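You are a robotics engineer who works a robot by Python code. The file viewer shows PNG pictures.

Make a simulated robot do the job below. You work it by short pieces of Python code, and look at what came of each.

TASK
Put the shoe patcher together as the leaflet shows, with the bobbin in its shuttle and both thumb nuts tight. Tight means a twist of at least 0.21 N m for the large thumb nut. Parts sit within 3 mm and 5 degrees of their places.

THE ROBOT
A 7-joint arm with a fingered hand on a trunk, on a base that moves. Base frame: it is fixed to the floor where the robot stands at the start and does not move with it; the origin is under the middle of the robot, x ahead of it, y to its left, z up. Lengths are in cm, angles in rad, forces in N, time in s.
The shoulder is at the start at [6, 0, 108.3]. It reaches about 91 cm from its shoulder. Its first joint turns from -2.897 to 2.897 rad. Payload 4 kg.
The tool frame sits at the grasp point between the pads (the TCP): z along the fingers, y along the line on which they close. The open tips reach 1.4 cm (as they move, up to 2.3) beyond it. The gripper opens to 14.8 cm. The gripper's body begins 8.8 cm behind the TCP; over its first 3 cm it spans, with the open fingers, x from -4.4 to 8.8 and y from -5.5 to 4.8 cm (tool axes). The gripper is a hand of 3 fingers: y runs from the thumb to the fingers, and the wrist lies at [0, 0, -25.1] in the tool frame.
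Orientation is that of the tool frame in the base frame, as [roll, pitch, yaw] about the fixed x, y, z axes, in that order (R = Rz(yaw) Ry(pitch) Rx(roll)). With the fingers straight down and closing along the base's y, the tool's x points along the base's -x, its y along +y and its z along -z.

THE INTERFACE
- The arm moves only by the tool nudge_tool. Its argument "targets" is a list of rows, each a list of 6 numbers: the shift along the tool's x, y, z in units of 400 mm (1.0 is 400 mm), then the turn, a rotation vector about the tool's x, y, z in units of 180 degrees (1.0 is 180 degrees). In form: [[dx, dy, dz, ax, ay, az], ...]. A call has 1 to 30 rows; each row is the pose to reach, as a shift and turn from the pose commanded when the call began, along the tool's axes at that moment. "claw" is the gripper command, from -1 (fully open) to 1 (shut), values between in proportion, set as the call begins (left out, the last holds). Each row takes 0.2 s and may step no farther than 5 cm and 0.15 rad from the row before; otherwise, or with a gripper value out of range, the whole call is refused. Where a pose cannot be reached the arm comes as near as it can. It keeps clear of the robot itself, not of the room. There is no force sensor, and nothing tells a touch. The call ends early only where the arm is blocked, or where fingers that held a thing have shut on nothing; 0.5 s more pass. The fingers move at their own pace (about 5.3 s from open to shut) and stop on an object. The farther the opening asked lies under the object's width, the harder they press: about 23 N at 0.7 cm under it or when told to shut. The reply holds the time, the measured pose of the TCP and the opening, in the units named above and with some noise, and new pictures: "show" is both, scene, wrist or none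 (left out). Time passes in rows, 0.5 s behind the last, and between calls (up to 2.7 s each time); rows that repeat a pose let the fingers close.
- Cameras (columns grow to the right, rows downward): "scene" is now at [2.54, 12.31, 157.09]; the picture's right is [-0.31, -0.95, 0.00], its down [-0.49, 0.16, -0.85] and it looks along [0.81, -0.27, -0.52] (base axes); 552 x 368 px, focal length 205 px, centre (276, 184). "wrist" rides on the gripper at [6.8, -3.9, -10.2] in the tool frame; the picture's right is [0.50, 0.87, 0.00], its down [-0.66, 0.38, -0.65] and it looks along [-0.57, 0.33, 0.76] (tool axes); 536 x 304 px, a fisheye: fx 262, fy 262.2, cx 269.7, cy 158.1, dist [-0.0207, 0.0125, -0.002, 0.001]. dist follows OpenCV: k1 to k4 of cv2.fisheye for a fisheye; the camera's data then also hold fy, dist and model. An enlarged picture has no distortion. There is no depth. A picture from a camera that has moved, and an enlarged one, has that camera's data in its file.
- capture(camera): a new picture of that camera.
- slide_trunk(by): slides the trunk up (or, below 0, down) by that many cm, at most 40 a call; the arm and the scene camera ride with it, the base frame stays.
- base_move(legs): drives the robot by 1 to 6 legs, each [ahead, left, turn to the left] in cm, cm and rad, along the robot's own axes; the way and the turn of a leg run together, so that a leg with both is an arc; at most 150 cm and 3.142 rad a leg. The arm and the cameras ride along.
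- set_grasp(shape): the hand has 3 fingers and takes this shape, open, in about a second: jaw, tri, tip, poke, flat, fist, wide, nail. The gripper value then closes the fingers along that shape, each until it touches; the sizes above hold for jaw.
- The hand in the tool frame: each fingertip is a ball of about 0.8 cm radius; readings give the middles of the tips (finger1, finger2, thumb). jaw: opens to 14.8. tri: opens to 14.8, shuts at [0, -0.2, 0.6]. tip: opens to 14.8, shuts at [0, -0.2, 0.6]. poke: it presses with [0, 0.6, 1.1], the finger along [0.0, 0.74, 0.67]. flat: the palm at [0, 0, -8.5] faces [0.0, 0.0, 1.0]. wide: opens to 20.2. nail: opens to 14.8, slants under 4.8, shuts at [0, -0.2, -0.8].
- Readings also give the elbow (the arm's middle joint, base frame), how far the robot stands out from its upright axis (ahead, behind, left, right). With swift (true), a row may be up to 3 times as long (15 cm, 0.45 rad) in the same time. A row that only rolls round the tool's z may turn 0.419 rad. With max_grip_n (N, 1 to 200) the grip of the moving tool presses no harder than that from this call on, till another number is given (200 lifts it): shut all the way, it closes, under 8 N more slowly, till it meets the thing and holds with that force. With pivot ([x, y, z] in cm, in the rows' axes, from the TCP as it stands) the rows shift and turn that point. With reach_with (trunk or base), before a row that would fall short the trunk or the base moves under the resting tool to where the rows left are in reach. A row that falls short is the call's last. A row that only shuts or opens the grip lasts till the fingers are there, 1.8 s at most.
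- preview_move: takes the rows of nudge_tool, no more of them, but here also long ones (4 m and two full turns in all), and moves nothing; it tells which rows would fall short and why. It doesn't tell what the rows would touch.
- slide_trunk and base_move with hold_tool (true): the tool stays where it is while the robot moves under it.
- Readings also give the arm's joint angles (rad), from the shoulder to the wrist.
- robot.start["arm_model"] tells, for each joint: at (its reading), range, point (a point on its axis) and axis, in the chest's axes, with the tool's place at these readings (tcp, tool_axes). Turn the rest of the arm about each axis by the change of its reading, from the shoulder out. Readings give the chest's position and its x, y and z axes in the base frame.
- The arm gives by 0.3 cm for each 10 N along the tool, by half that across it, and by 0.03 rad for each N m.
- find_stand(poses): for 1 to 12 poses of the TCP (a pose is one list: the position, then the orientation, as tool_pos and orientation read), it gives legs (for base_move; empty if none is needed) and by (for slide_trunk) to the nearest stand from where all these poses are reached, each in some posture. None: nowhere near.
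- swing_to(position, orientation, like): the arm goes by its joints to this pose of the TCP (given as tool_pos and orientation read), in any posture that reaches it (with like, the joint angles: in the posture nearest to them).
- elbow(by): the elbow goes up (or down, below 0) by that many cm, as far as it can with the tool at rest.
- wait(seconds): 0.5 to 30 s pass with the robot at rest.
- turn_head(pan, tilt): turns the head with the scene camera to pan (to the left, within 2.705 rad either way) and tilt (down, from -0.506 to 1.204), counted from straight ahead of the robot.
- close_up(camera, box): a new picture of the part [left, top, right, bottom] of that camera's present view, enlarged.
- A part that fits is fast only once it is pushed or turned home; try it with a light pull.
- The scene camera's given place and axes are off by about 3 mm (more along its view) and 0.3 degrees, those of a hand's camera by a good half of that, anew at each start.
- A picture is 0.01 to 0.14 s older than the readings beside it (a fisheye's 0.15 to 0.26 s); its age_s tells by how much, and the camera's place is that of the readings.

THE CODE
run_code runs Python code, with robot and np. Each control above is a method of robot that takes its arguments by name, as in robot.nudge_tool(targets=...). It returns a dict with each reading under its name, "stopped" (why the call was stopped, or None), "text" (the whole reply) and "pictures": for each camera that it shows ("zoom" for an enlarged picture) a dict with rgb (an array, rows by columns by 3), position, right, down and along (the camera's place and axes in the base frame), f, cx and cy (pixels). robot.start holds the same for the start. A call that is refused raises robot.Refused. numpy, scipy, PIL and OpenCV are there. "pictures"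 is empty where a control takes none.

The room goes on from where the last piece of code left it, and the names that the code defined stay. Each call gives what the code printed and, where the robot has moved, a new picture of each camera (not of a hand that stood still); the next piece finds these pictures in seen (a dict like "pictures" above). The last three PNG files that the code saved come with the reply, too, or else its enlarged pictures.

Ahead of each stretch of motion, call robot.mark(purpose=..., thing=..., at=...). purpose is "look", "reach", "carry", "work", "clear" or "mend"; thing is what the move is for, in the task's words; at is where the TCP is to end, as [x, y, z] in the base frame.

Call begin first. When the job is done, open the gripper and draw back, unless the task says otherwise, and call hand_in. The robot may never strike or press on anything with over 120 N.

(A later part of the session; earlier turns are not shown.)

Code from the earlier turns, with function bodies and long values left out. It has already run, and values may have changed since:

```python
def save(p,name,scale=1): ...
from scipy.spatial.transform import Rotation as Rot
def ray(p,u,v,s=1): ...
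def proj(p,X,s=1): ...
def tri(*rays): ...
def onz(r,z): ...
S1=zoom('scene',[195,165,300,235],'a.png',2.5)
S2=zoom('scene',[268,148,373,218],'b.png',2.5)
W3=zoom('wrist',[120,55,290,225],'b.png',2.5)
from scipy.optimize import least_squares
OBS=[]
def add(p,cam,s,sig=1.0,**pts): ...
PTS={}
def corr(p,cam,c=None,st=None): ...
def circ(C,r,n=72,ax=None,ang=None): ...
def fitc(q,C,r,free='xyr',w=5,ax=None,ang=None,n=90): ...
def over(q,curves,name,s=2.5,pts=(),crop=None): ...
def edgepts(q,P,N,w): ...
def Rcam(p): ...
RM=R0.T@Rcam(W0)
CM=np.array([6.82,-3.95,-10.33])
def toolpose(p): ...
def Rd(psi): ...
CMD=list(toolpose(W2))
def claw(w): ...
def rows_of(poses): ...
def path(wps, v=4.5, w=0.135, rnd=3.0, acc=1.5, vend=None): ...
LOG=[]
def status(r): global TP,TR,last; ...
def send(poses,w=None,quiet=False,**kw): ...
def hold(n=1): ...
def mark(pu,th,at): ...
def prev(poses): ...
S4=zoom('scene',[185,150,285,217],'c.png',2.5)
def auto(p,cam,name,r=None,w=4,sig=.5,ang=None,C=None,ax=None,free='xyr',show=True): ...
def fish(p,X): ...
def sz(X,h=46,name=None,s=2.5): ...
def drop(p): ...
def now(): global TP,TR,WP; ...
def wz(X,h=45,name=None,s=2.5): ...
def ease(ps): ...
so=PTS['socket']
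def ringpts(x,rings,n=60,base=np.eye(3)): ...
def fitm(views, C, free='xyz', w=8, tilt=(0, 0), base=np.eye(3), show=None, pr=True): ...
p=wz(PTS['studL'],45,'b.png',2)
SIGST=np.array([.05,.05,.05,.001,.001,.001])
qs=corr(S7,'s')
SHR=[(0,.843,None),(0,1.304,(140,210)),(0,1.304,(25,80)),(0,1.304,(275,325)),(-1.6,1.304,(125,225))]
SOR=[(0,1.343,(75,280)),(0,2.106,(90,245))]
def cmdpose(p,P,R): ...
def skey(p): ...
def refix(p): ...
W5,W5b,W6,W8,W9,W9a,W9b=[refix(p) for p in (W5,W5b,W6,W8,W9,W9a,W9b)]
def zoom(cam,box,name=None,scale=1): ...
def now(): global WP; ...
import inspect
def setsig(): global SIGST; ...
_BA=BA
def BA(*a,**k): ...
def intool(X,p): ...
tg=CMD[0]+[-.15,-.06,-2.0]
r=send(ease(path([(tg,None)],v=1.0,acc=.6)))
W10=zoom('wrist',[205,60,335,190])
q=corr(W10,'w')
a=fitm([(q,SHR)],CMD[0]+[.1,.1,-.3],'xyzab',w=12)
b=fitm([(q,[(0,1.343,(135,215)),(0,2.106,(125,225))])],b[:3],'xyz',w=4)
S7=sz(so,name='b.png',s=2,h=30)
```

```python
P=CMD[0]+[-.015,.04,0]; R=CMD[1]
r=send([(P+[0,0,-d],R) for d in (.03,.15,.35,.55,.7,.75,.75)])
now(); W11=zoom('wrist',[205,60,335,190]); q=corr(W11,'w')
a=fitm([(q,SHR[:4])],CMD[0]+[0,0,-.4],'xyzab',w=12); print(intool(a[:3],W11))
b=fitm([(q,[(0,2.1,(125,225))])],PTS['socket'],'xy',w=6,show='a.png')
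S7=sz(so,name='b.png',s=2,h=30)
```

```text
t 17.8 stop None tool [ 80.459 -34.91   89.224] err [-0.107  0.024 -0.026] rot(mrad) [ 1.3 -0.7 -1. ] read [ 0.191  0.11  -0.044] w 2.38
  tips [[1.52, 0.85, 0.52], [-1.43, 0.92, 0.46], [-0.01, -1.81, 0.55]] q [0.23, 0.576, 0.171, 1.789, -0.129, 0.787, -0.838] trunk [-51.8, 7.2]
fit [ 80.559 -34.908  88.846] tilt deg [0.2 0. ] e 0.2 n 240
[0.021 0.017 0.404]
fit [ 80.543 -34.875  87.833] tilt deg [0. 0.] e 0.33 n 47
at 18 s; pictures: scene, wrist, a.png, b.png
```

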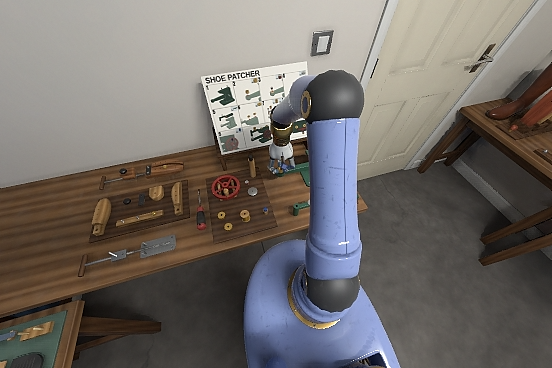

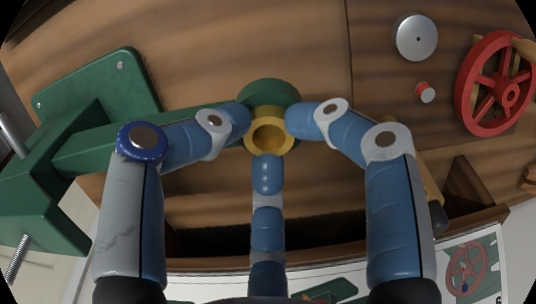

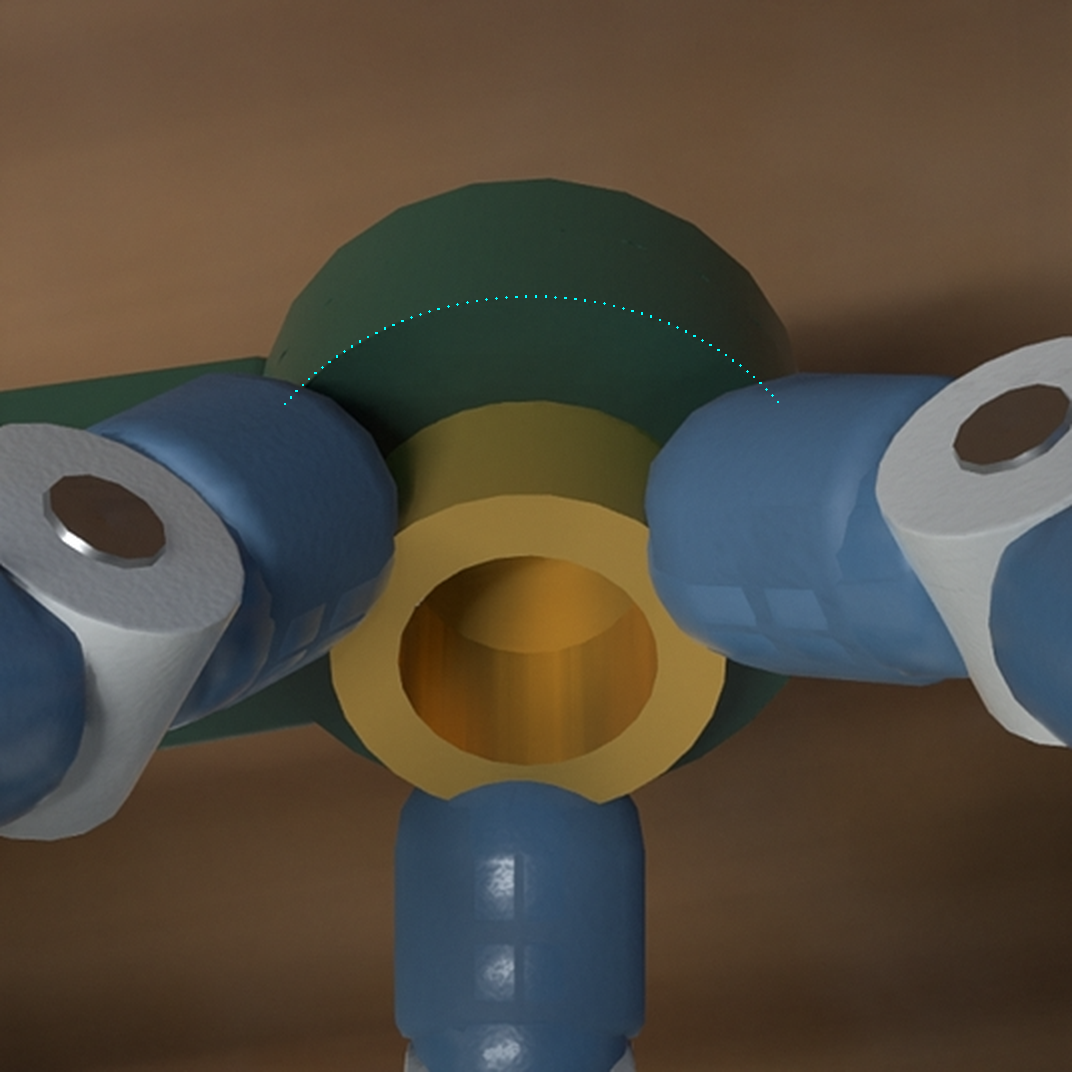

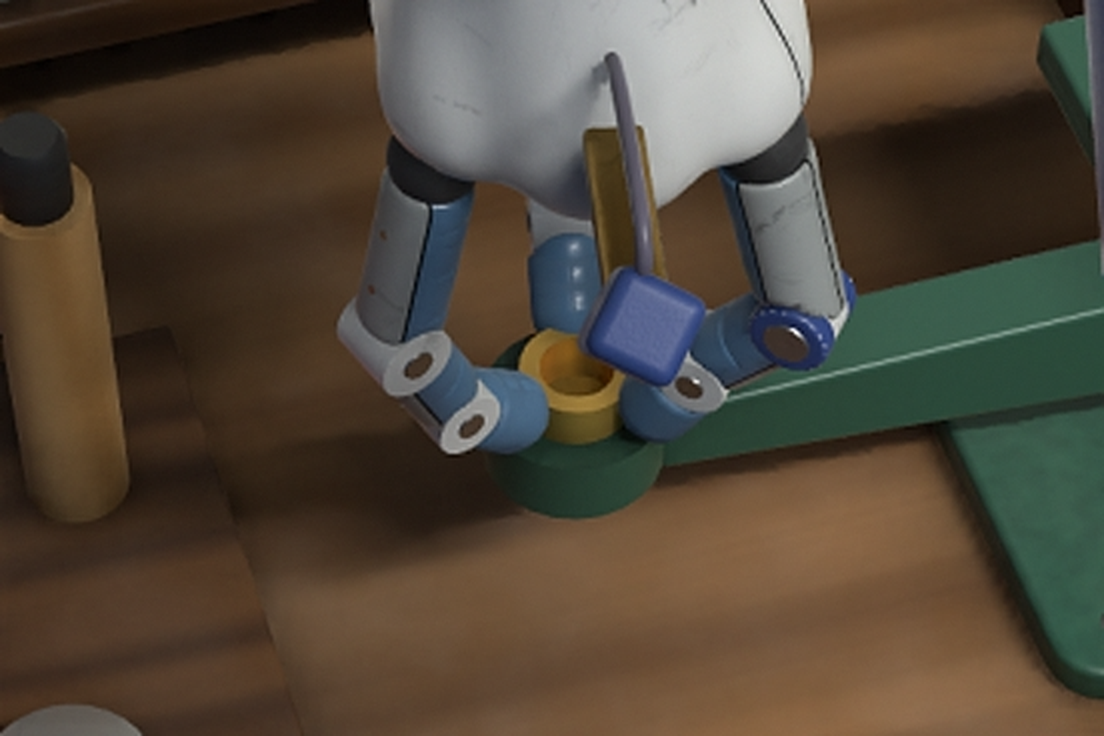

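```python
mark('clear','shuttle',CMD[0]+[0,0,1.5])
P=CMD[0].copy()
r=send([(P+[0,0,d],R) for d in (0.02,.08,.15,.5,1.1,1.45,1.5,1.5)],w=3.3)
now(); W12=zoom('wrist',[205,50,335,180]); q=corr(W12,'w')
a=fitm([(q,[(0,.843,None),(0,1.304,None)])],PTS['socket']+[0,0,.6],'xyz',w=14,show='a.png')
b=fitm([(q,[(0,2.1,(125,225))])],PTS['socket'],'xy',w=6)
S7=sz(so,name='b.png',s=2,h=30)
```

```text
t 20.4 stop None tool [ 80.641 -34.814  90.649] err [ 0.076  0.12  -0.101] rot(mrad) [ 1.4  0.1 -0.3] read [ 0.029  0.104 -0.049] w 3.44
  tips [[2.02, 1.18, 0.57], [-2.03, 1.18, 0.5], [-0.01, -2.42, 0.48]] q [0.234, 0.55, 0.176, 1.78, -0.122, 0.822, -0.843] trunk [-51.8, 7.2]
fit [ 80.571 -34.913  88.507] tilt deg [0. 0.] e 0.37 n 120
fit [ 80.603 -34.927  87.833] tilt deg [0. 0.] e 0.28 n 57
at 20 s; pictures: scene, wrist, a.png, b.png
```

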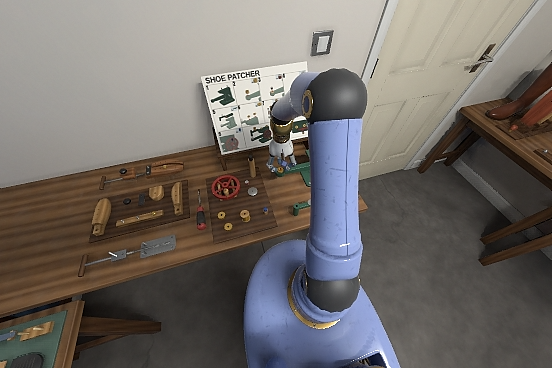

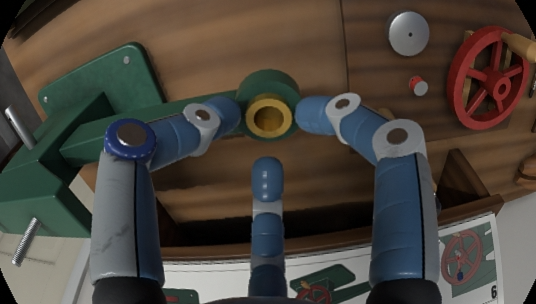

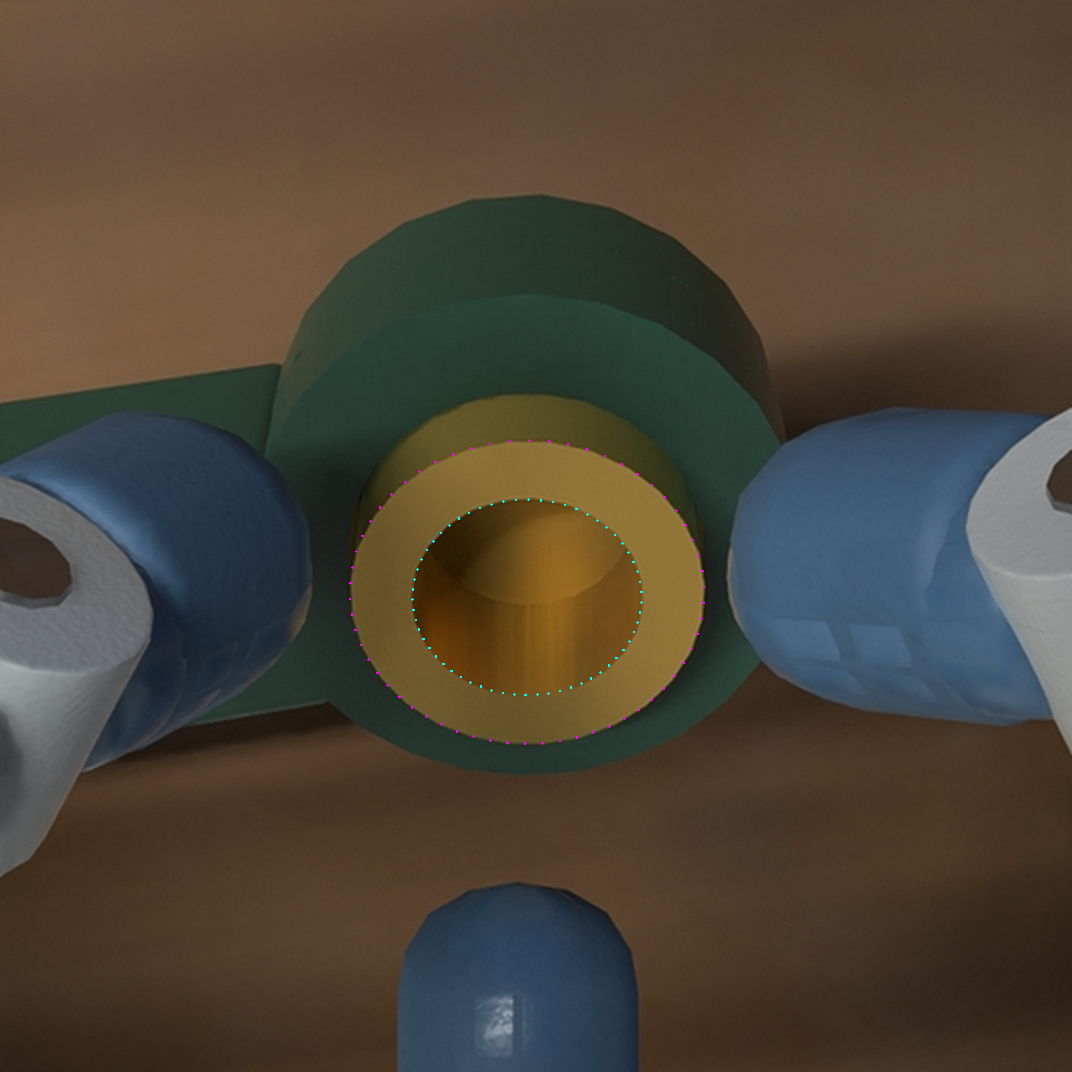

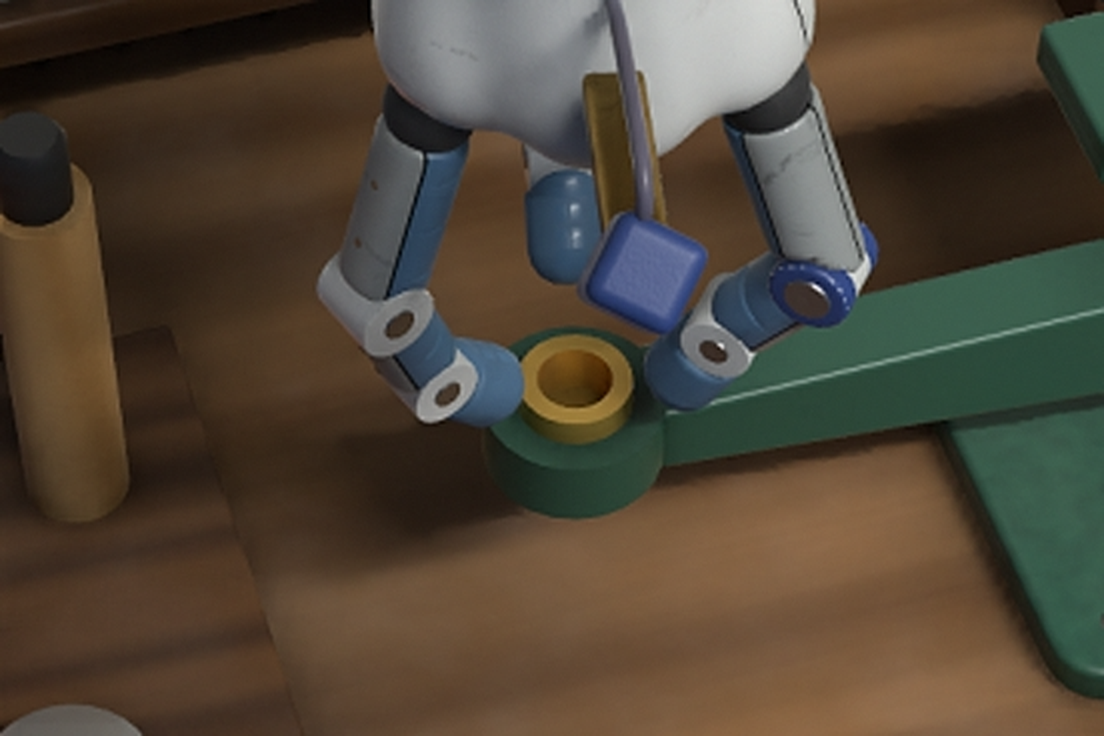

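```python
q=corr(W12,'w')
print('outer',fitc(q,PTS['socket'],2.1,w=5,ang=(110,245)))
b=fitm([(q,[(0,2.1,(115,245)),(0,2.1,(-50,50))])],PTS['socket'],'xyz',w=6)
a=fitm([(q,[(0,.843,None),(0,1.304,None)])],b[:3]+[0,0,.6],'z',w=6); print('stands out',a[2]-b[2])
print(fitc(q,a[:3],1.304,w=3),fitc(q,a[:3],.843,w=3),'cavity',fitc(q,a[:3]-[0,0,1.25],.843,'z',w=6,ang=(-45,45)))
q=corr(W9,'w'); b=fitm([(q,[(0,1.343,(75,280)),(0,2.1,(90,245))])],PTS['socket'],'xy')
for p,c in ((W3,'w'),(S2,'s'),(S1,'s')):
    q=corr(p,c); v=fitc(q,PTS['socket'],1.34,w=3)[0]; an=np.degrees(np.arctan2(*(v[:3]-q['position'])[1::-1]))
    f=fitc(q,v[:3]-[0,0,1],v[3],'z',w=3,ang=(an-40,an+40)); print('depth',v[2]-f[0][2],f[1:])
p=wz(PTS['bobbin'],30,'a.png',2); q=corr(p,'w'); v=fitc(q,PTS['bobbin'],.808,w=10)[0]; print(v); an=np.degrees(np.arctan2(*(q['position']-v[:3])[1::-1])); print(fitc(q,v[:3]-[0,0,1.3],v[3],'z',w=4,ang=(an-50,an+50)))
print({k:PTS[k] for k in ('bobbin','cap','needle','hub','shuttle')})
```

```text
outer (array([ 80.592, -34.926,  87.833,   2.09 ]), 0.22, 82)
fit [ 80.626 -34.928  87.778] tilt deg [0. 0.] e 0.19 n 115
fit [ 80.626 -34.928  88.421] tilt deg [0. 0.] e 0.54 n 119
stands out 0.643265117894515
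(array([ 80.625, -34.918,  88.421,   1.309]), 0.12, 90) (array([ 80.624, -34.918,  88.421,   0.857]), 0.08, 90) cavity (array([ 80.626, -34.928,  87.129,   0.843]), 0.25, 89)
fit [ 80.539 -34.921  87.833] tilt deg [0. 0.] e 0.47 n 119
depth 0.9993562379781338 (0.06, 90)
depth 1.0046905428417716 (0.09, 90)
depth 1.0026558875836429 (0.12, 90)
[ 83.143 -20.289  80.075   0.803]
(array([ 83.143, -20.289,  78.769,   0.803]), 0.09, 90)
{'bobbin': array([ 83.126, -20.318,  80.075]), 'cap': array([ 77.813, -22.32 ,  79.795]), 'needle': array([ 87.434, -23.627,  91.433]), 'hub': array([ 81.477, -11.202,  82.573]), 'shuttle': array([ 71.821, -15.666,  80.485])}
at 20 s; pictures: a.png
```

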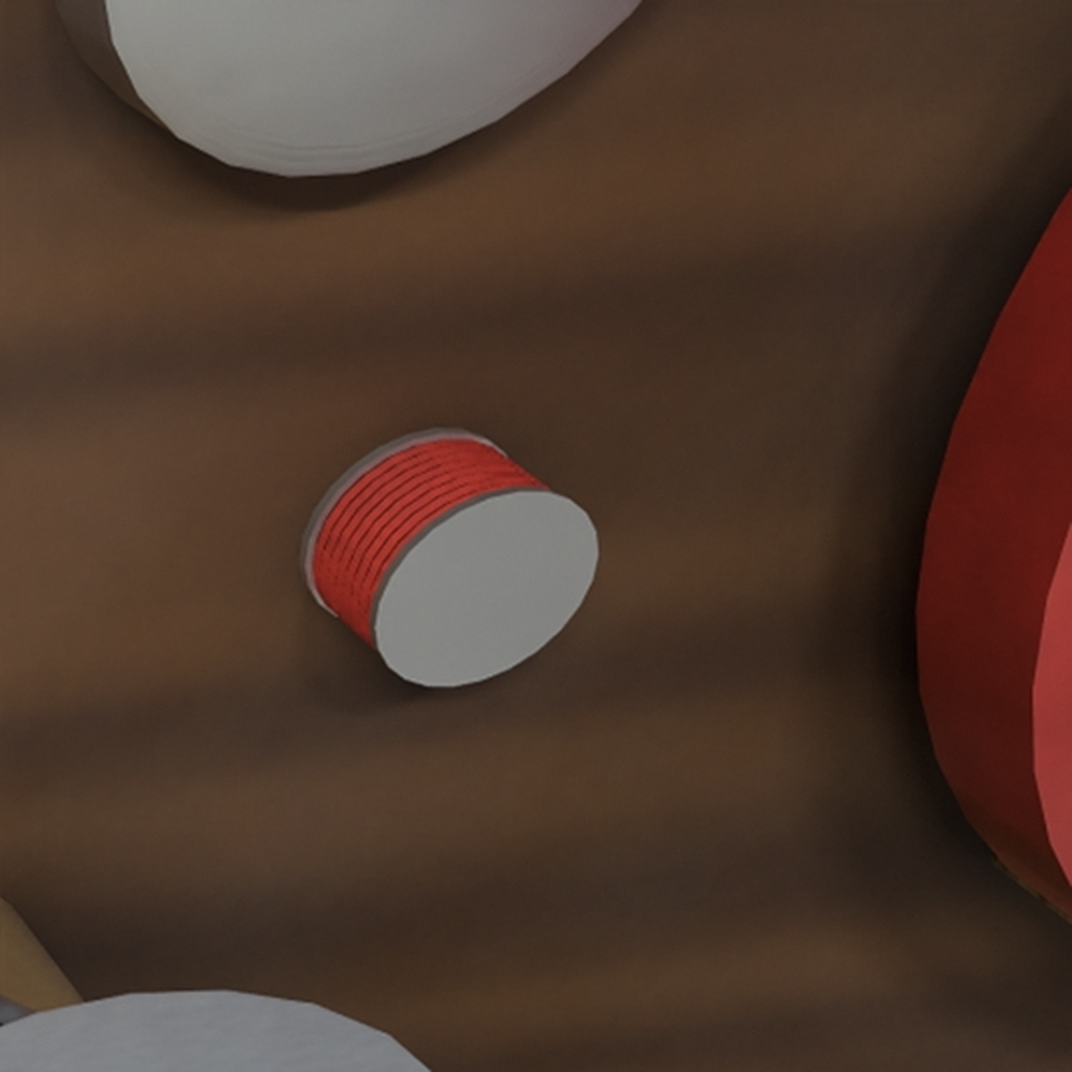

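```python
SHR=[(0,.853,None),(0,1.303,None)]
P=CMD[0].copy()
mark('work','shuttle',[P[0],P[1],89.4])
r=send([([P[0],P[1],z],R) for z in (90.72,90.65,90.55,90.4,90.2,89.95,89.7,89.5,89.4,89.4)],w=0.6,max_grip_n=20)
now(); W13=zoom('wrist',[205,50,335,180],'a.png',2); q=corr(W13,'w')
b=fitm([(q,[(0,2.1,(125,225))])],PTS['socket'],'z',w=12)
def boxc(P,R):
    out=[]
    for z in (-8.8,-11.2,-13.6):
        t=np.linspace(-1,1,25)
        c=np.concatenate([np.c_[4.4*t,0*t+s*4.8,0*t+z] for s in (-1,1)]+[np.c_[0*t+s*4.4,4.8*t,0*t+z] for s in (-1,1)])
        out.append(P+c@R.T)
    out.append(P+(circ([0,0,-11.2],1)*[4.4,4.8,1])@R.T)
    return out
over(corr(S4,'s'),boxc(LOG[0][0],LOG[0][1]),'b.png',2)
p=sz(CMD[0]+[0,0,9]); over(corr(p,'s'),boxc(*CMD),'c.png',2)
```

```text
t 24.6 stop None tool [ 80.639 -34.9    89.947] err [0.073 0.034 0.547] rot(mrad) [ 2.  -3.6 -0.6] read [ 0.051  0.08  -0.147] w 0.62
  tips [[0.89, 0.46, 0.46], [-0.91, 0.46, 0.48], [-0.04, -1.16, 0.6]] q [0.232, 0.565, 0.175, 1.785, -0.126, 0.799, -0.841] trunk [-51.8, 7.2]
fit [ 80.524 -34.918  87.363] tilt deg [0. 0.] e 0.63 n 45
at 25 s; pictures: scene, wrist, a.png, b.png, c.png
```

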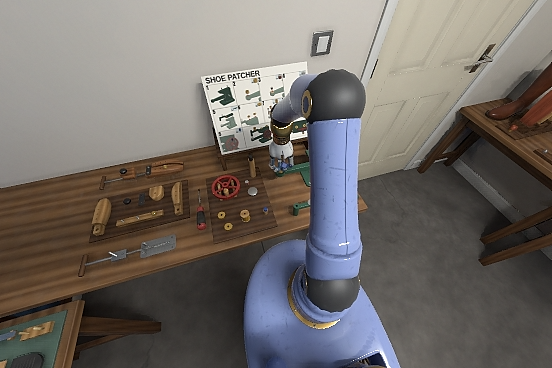

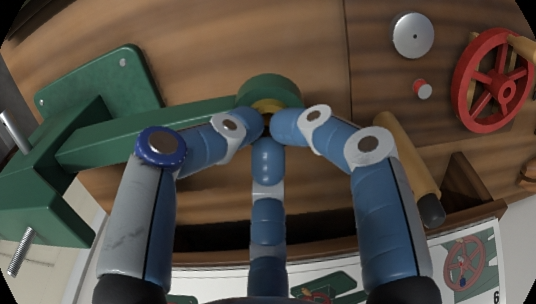

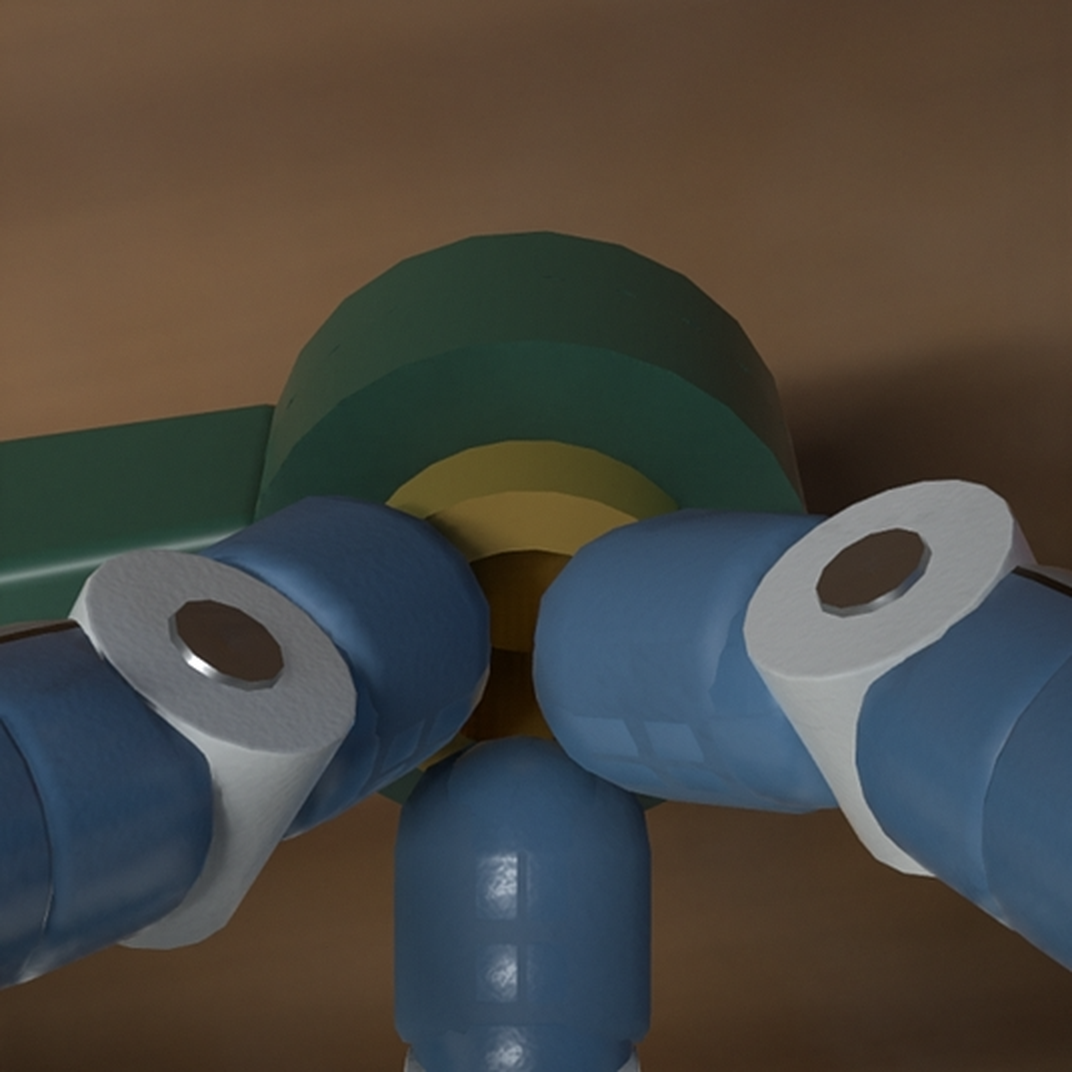

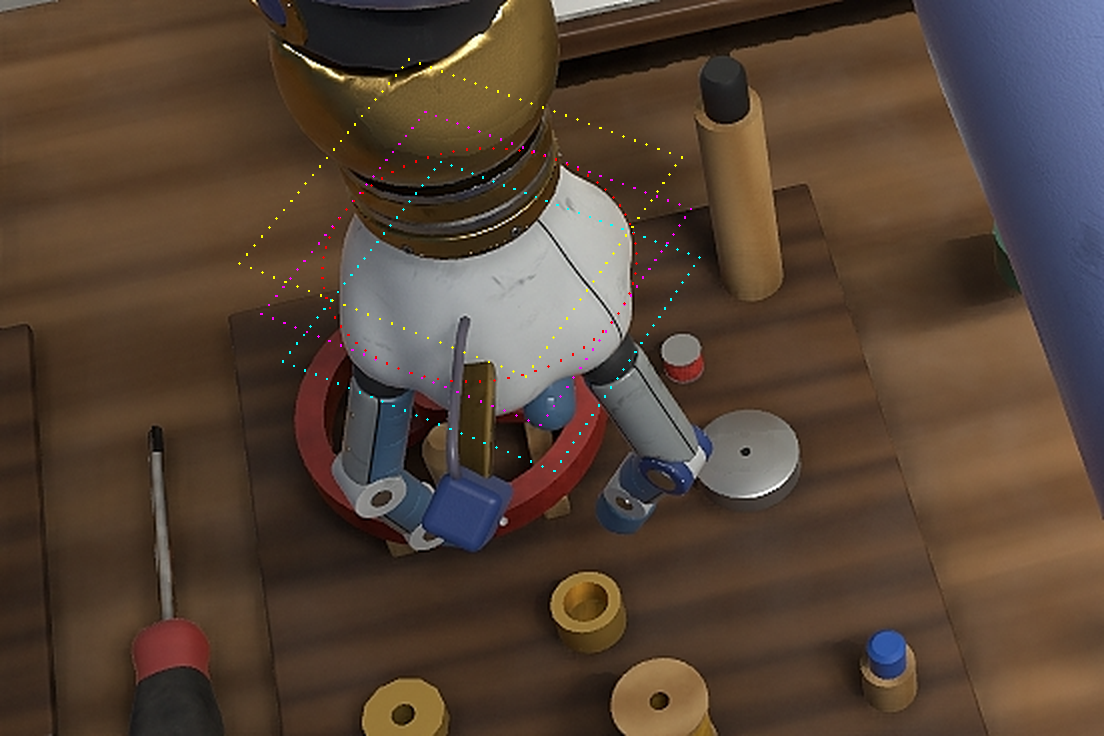

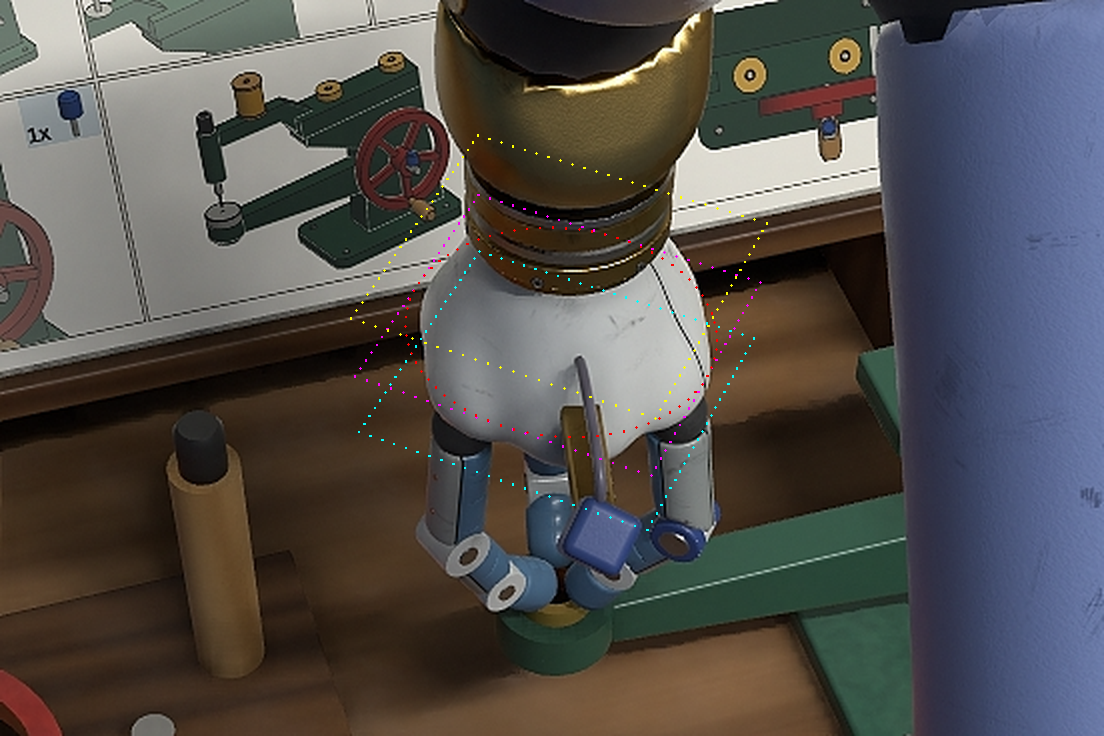

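```python
def lean(az,deg):
    a=np.radians(az); return Rot.from_rotvec(np.radians(deg)*np.array([-np.sin(a),np.cos(a),0])).as_matrix()
Rb=lean(142.5,5)@Rd(10); up=-Rb[:,2]; print(up)
bo=PTS['bobbin']; gb=bo+[0,0,-.22]+up*.6
mark('reach','bobbin',gb)
ps=ease(path([([P[0],P[1],94],Rd(-30)),(gb+up*14,Rb),(gb+up*5.5,Rb)],v=3,acc=1.2)); prev(ps)
r=send(ps,w=2.6)
now(); W14=wz(bo,60,'a.png',2); auto(W14,'w','bobbin',w=10)
for n in 'cap hub'.split(): auto(wz(PTS[n]),'w',n,w=10)
W14n=wz(PTS['needle'],50,'b.png',2); S8=sz(CMD[0]+[0,0,4],name='c.png',s=2)
```

```text
[-0.069  0.053  0.996]
14 every row is in reach
fingertips at the last pose, as now bent (base frame): [[81.9, -19.6, 85.4], [83.6, -19.3, 85.5], [83.0, -21.1, 85.4]]
t 27.5 stop None tool [ 82.657 -19.852  85.943] err [-0.048  0.142  0.011] rot(mrad) [ 0.2 -0.8 -2.1] read [ 0.113  0.072 -0.073] w 2.6
  tips [[1.92, 1.07, 0.62], [-1.93, 0.95, 0.56], [0.06, -2.07, 0.62]] q [-0.019, 0.733, 0.3, 1.653, -0.394, 0.773, -1.103] trunk [-51.8, 7.2]
bobbin [ 83.209 -20.352  80.075   0.8  ] 0.1 90 
cap [ 77.914 -22.36   79.795   2.089] 0.23 61 
hub [ 81.579 -11.293  82.573   0.58 ] 0.44 39 REJECT
at 28 s; pictures: scene, wrist, a.png, b.png, c.png
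```

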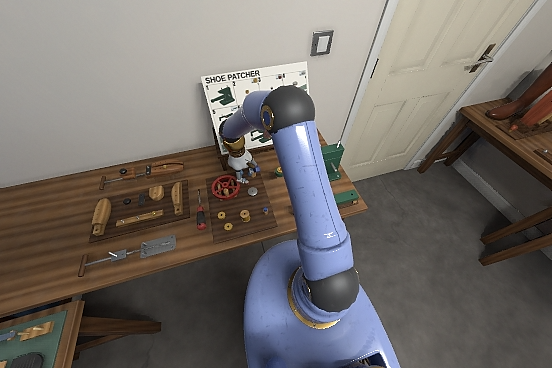

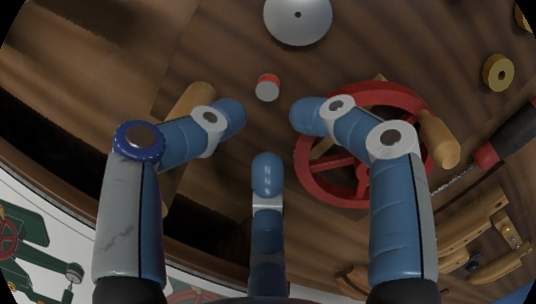

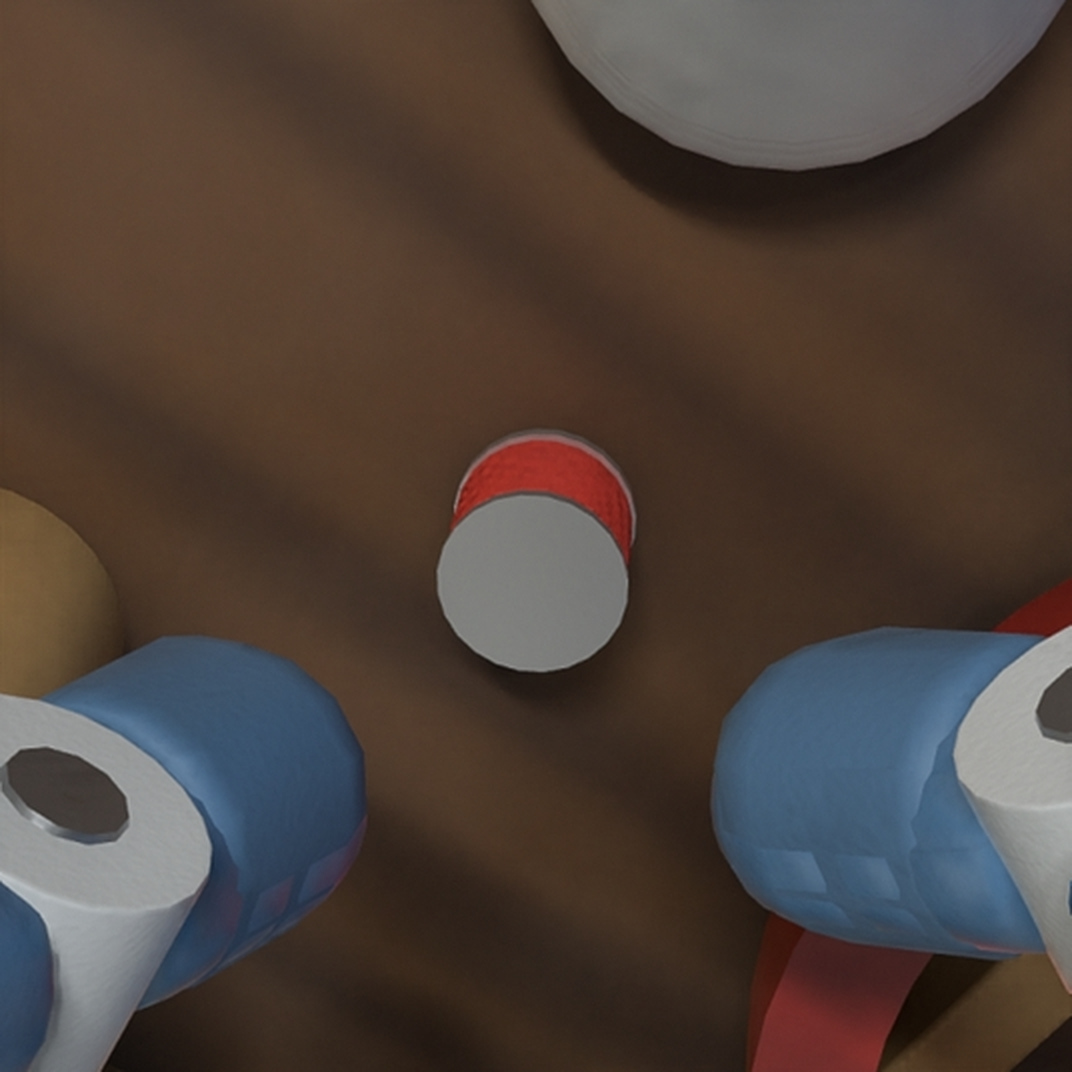

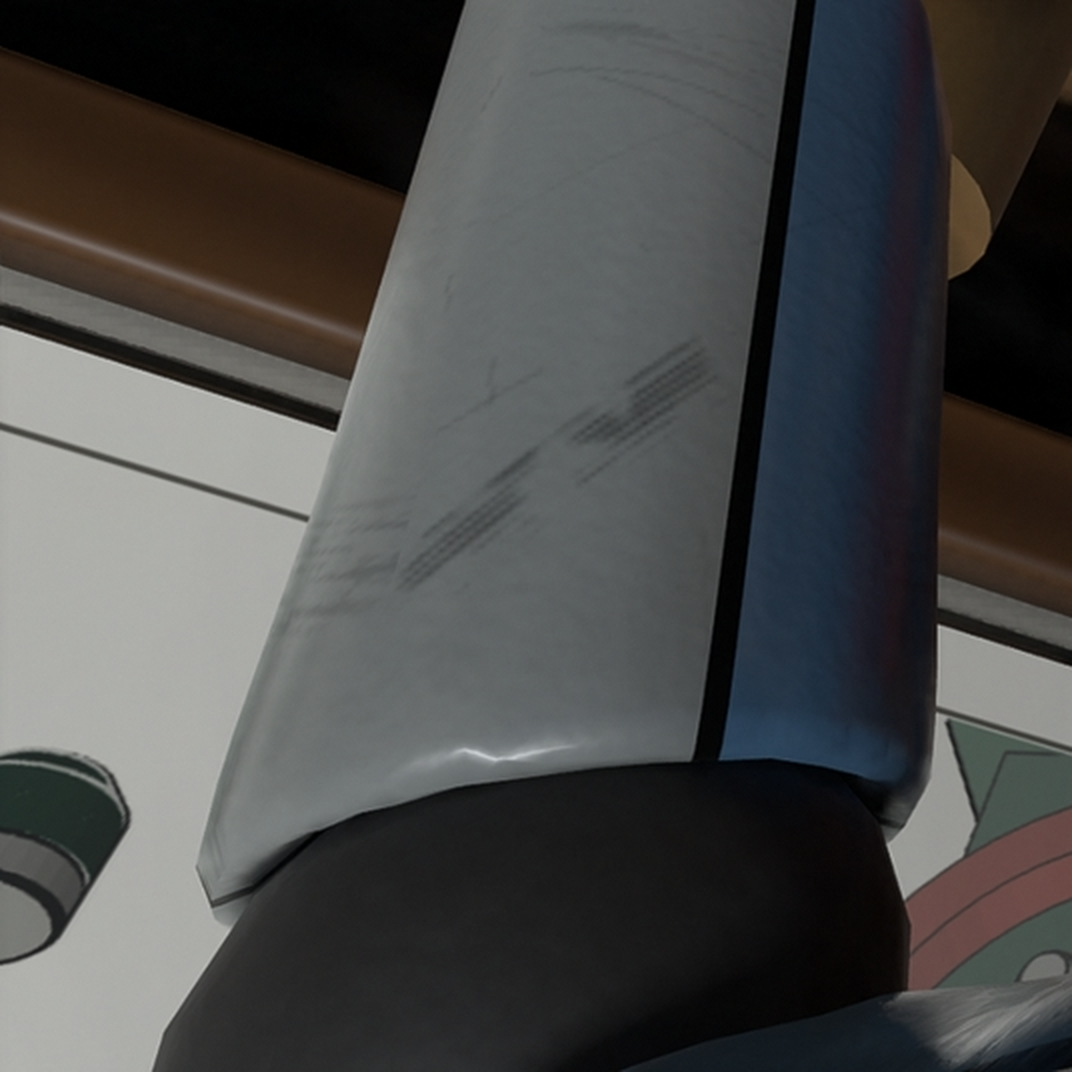

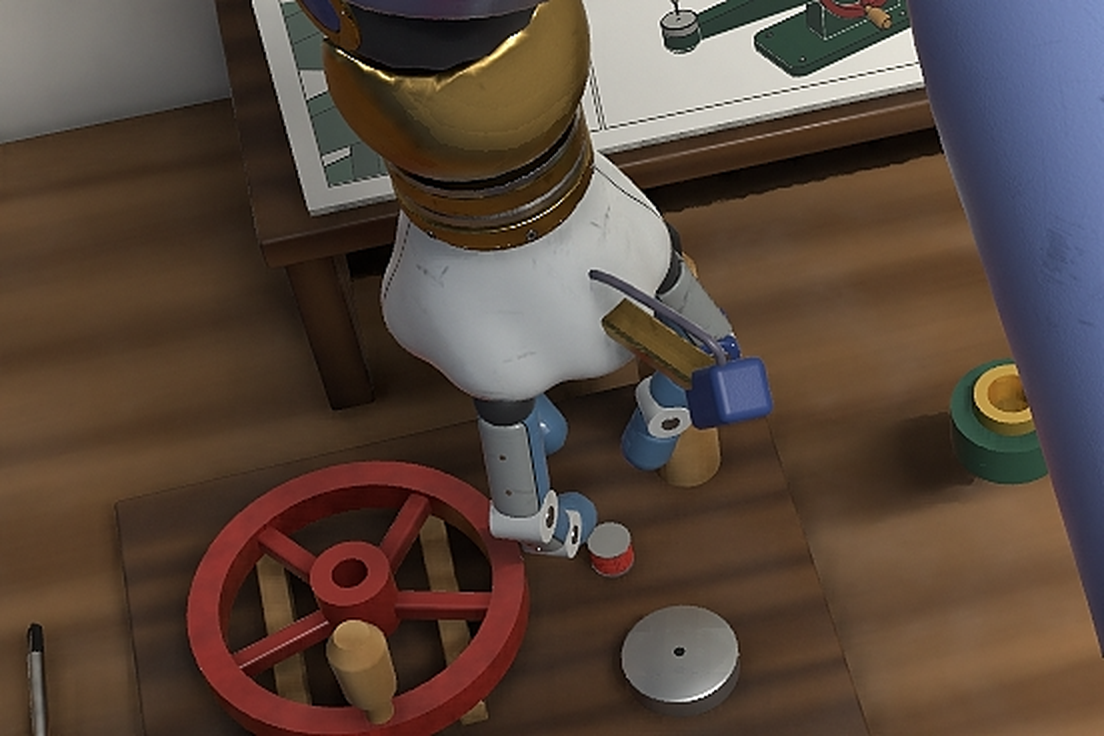

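```python
auto(wz(PTS['nutB'],30),'w','nutB',w=10)
for n in 'cap bobbin hub'.split(): auto(S8,'s',n,w=3,show=False)
BA(['socket','bobbin','cap','shuttle','needle'],states=3)
q=corr(W14,'w'); v=fitc(q,PTS['bobbin'],.805,w=5)[0]; an=np.degrees(np.arctan2(*(q['position']-v[:3])[1::-1])); print(fitc(q,v[:3]-[0,0,1.3],v[3],'z',w=2,ang=(an-50,an+50)))
bo=PTS['bobbin']; gb=bo+[0,0,-.24]+up*.6
mark('reach','bobbin',gb)
r=send(ease(path([(gb,Rb)],v=1.6,acc=.8)))
now(); W15=zoom('wrist',[215,85,325,195],'a.png',2); q=corr(W15,'w')
v=fitc(q,PTS['bobbin'],.805,w=14); print(v,intool(v[0][:3],W15))
S9=sz(CMD[0]+[0,0,6],name='c.png',s=2)
```

```text
nutB [68.631 -8.855 80.08   0.428] 0.08 90 
st [ 72.95 -34.14 102.18] [ 0.033 -0.008  0.023] [ 2.3  0.6 -0.7] [0.04 0.03 0.03]
st [ 27.53 -23.36 153.76] [ 0.005  0.    -0.009] [ 0.3 -0.1 -0.3] [0.08 0.08 0.08]
st [ 75.9  -24.37  96.08] [-0.016  0.003  0.025] [ 0.9  0.6 -2.3] [0.04 0.04 0.03]
cost 39.7 calw [0.1767, -0.0149, 0.0766, 0.0016, -0.0028, 0.0029] sd [0.0671, 0.1169, 0.1664, 0.0014, 0.0014, 0.0017]
cals [-0.023, -0.2573, 0.0387, -0.0003, -0.0021, -0.0007]
needle [ 87.499 -23.56   91.442] [0.11 0.08 0.21] 0 [0.2 0.1 0.1]
shuttle [ 71.885 -15.592  80.479] [0.07 0.07 0.19] 1.303 [0.2 0.1 0.3 0.1 0.  0.2 0.2]
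cap [ 77.887 -22.249  79.782] [0.07 0.07 0.2 ] 2.096 [0.2 0.4 0.6 0.5 0.1 0.3 0.2 0.2 0.1]
bobbin [ 83.202 -20.252  80.067] [0.07 0.07 0.2 ] 0.803 [0.3 0.4 0.3 0.5 0.4 0.1 0.  0.3 0.1 0.2 0.5]
socket [ 80.59  -34.859  87.83 ] [0.07 0.07 0.2 ] 1.336 [1.1 0.4 1.7 0.4 0.2]
(array([ 83.202, -20.252,  78.876,   0.802]), 0.11, 90)
t 29.2 stop None tool [ 83.076 -20.219  80.476] err [-0.084  0.001  0.051] rot(mrad) [-0.4  1.3 -2.3] read [0.084 0.109 0.004] w 2.6
  tips [[1.84, 1.02, 0.61], [-1.93, 0.95, 0.56], [0.06, -2.07, 0.62]] q [-0.04, 0.848, 0.26, 1.635, -0.435, 0.674, -1.075] trunk [-51.8, 7.2]
(array([ 83.143, -20.177,  80.067,   0.8  ]), 0.13, 90) [0.031 0.068 0.353]
at 29 s; pictures: scene, wrist, a.png, c.png
```

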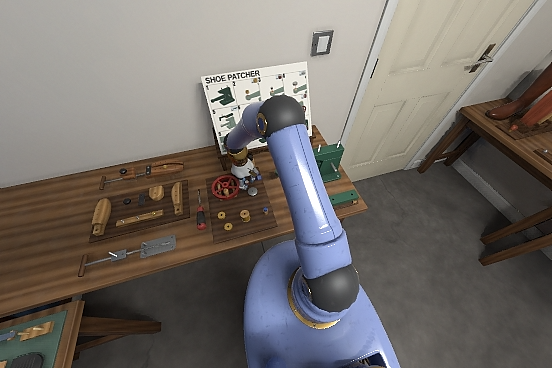

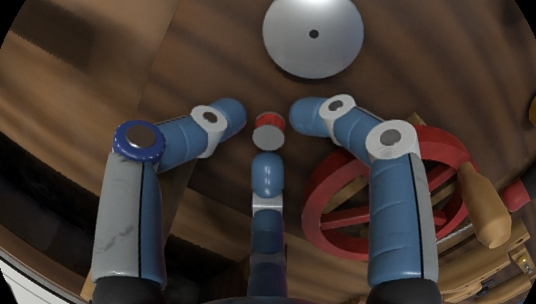

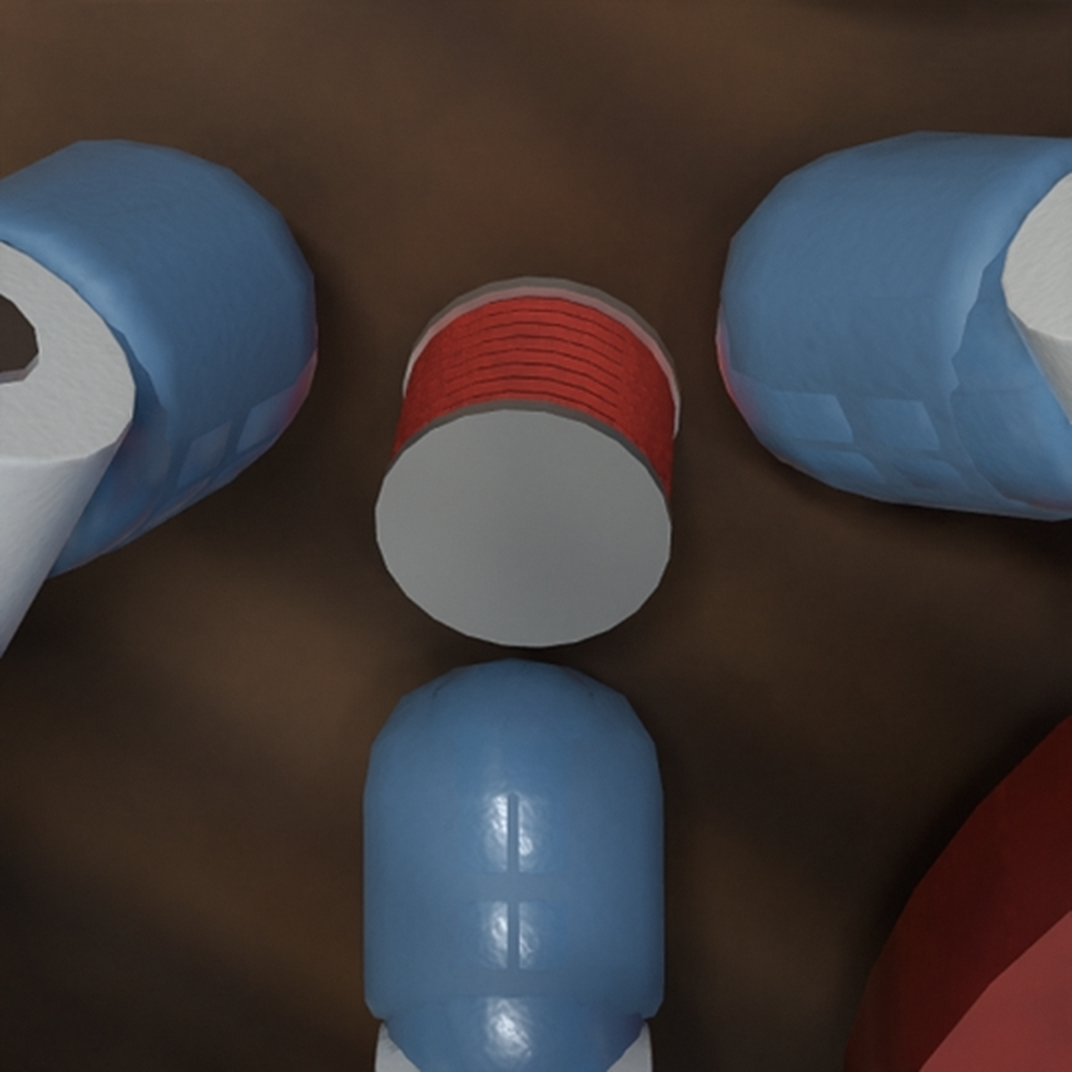

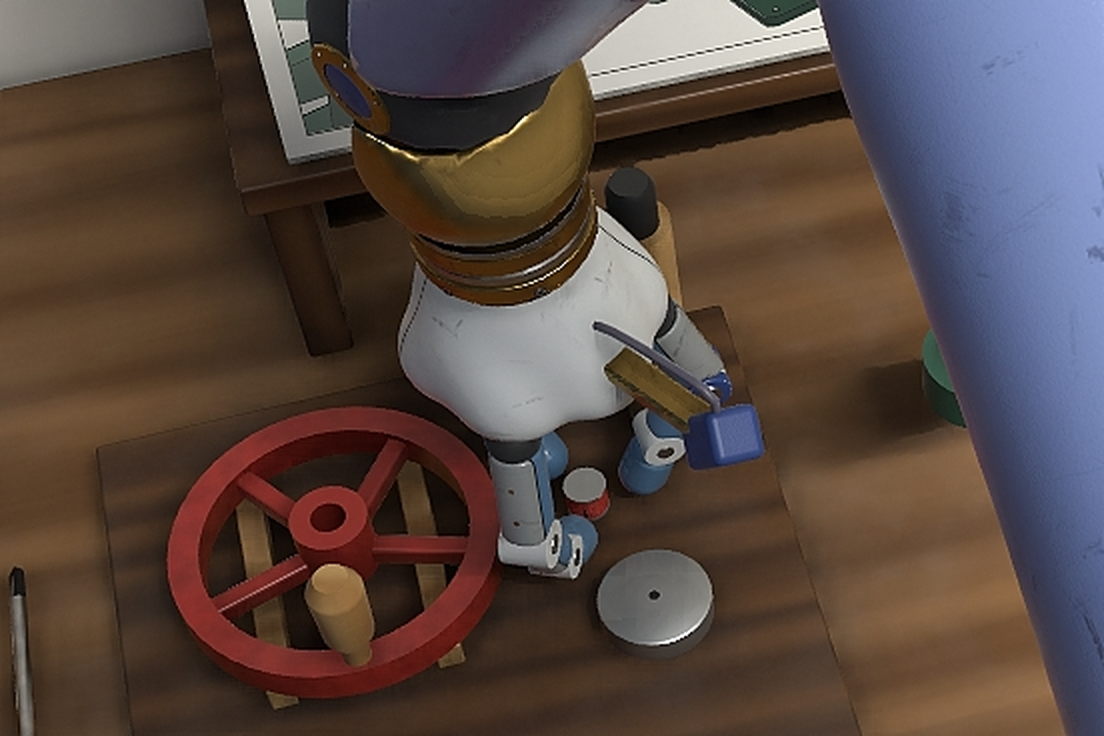

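```python
r=send(hold(4),w=0.6,max_grip_n=4)
now(); W16=zoom('wrist',[215,85,325,195]); q=corr(W16,'w')
def rel(psi,*arcs): return [(210+psi+a,210+psi+b) for a,b in arcs]
def BOR(psi): return [(0,.803,a) for a in rel(psi,(-22,22),(105,145),(-145,-105))]+[(-1.2,.803,a) for a in rel(psi,(-40,40))]
a=fitm([(q,BOR(10))],v[0][:3],'xyz',w=10); a=fitm([(q,BOR(10))],a[:3],'xyzab',w=6,show='a.png'); print(intool(a[:3],W16))
```

```text
t 30.6 stop None tool [ 83.084 -20.209  80.461] err [-0.077  0.011  0.036] rot(mrad) [-0.2  0.7 -2.6] read [0.086 0.109 0.009] w 1.13
  tips [[1.13, 0.67, 0.56], [-1.13, 0.6, 0.64], [-0.05, -1.37, 0.62]] q [-0.04, 0.848, 0.26, 1.635, -0.435, 0.674, -1.075] trunk [-51.8, 7.2]
fit [ 83.146 -20.232  80.091] tilt deg [0. 0.] e 0.33 n 234
fit [ 83.015 -20.301  80.27 ] tilt deg [-3.   0.5] e 0.26 n 237
[ 0.167 -0.045  0.149]
at 31 s; pictures: scene, wrist, a.png
```

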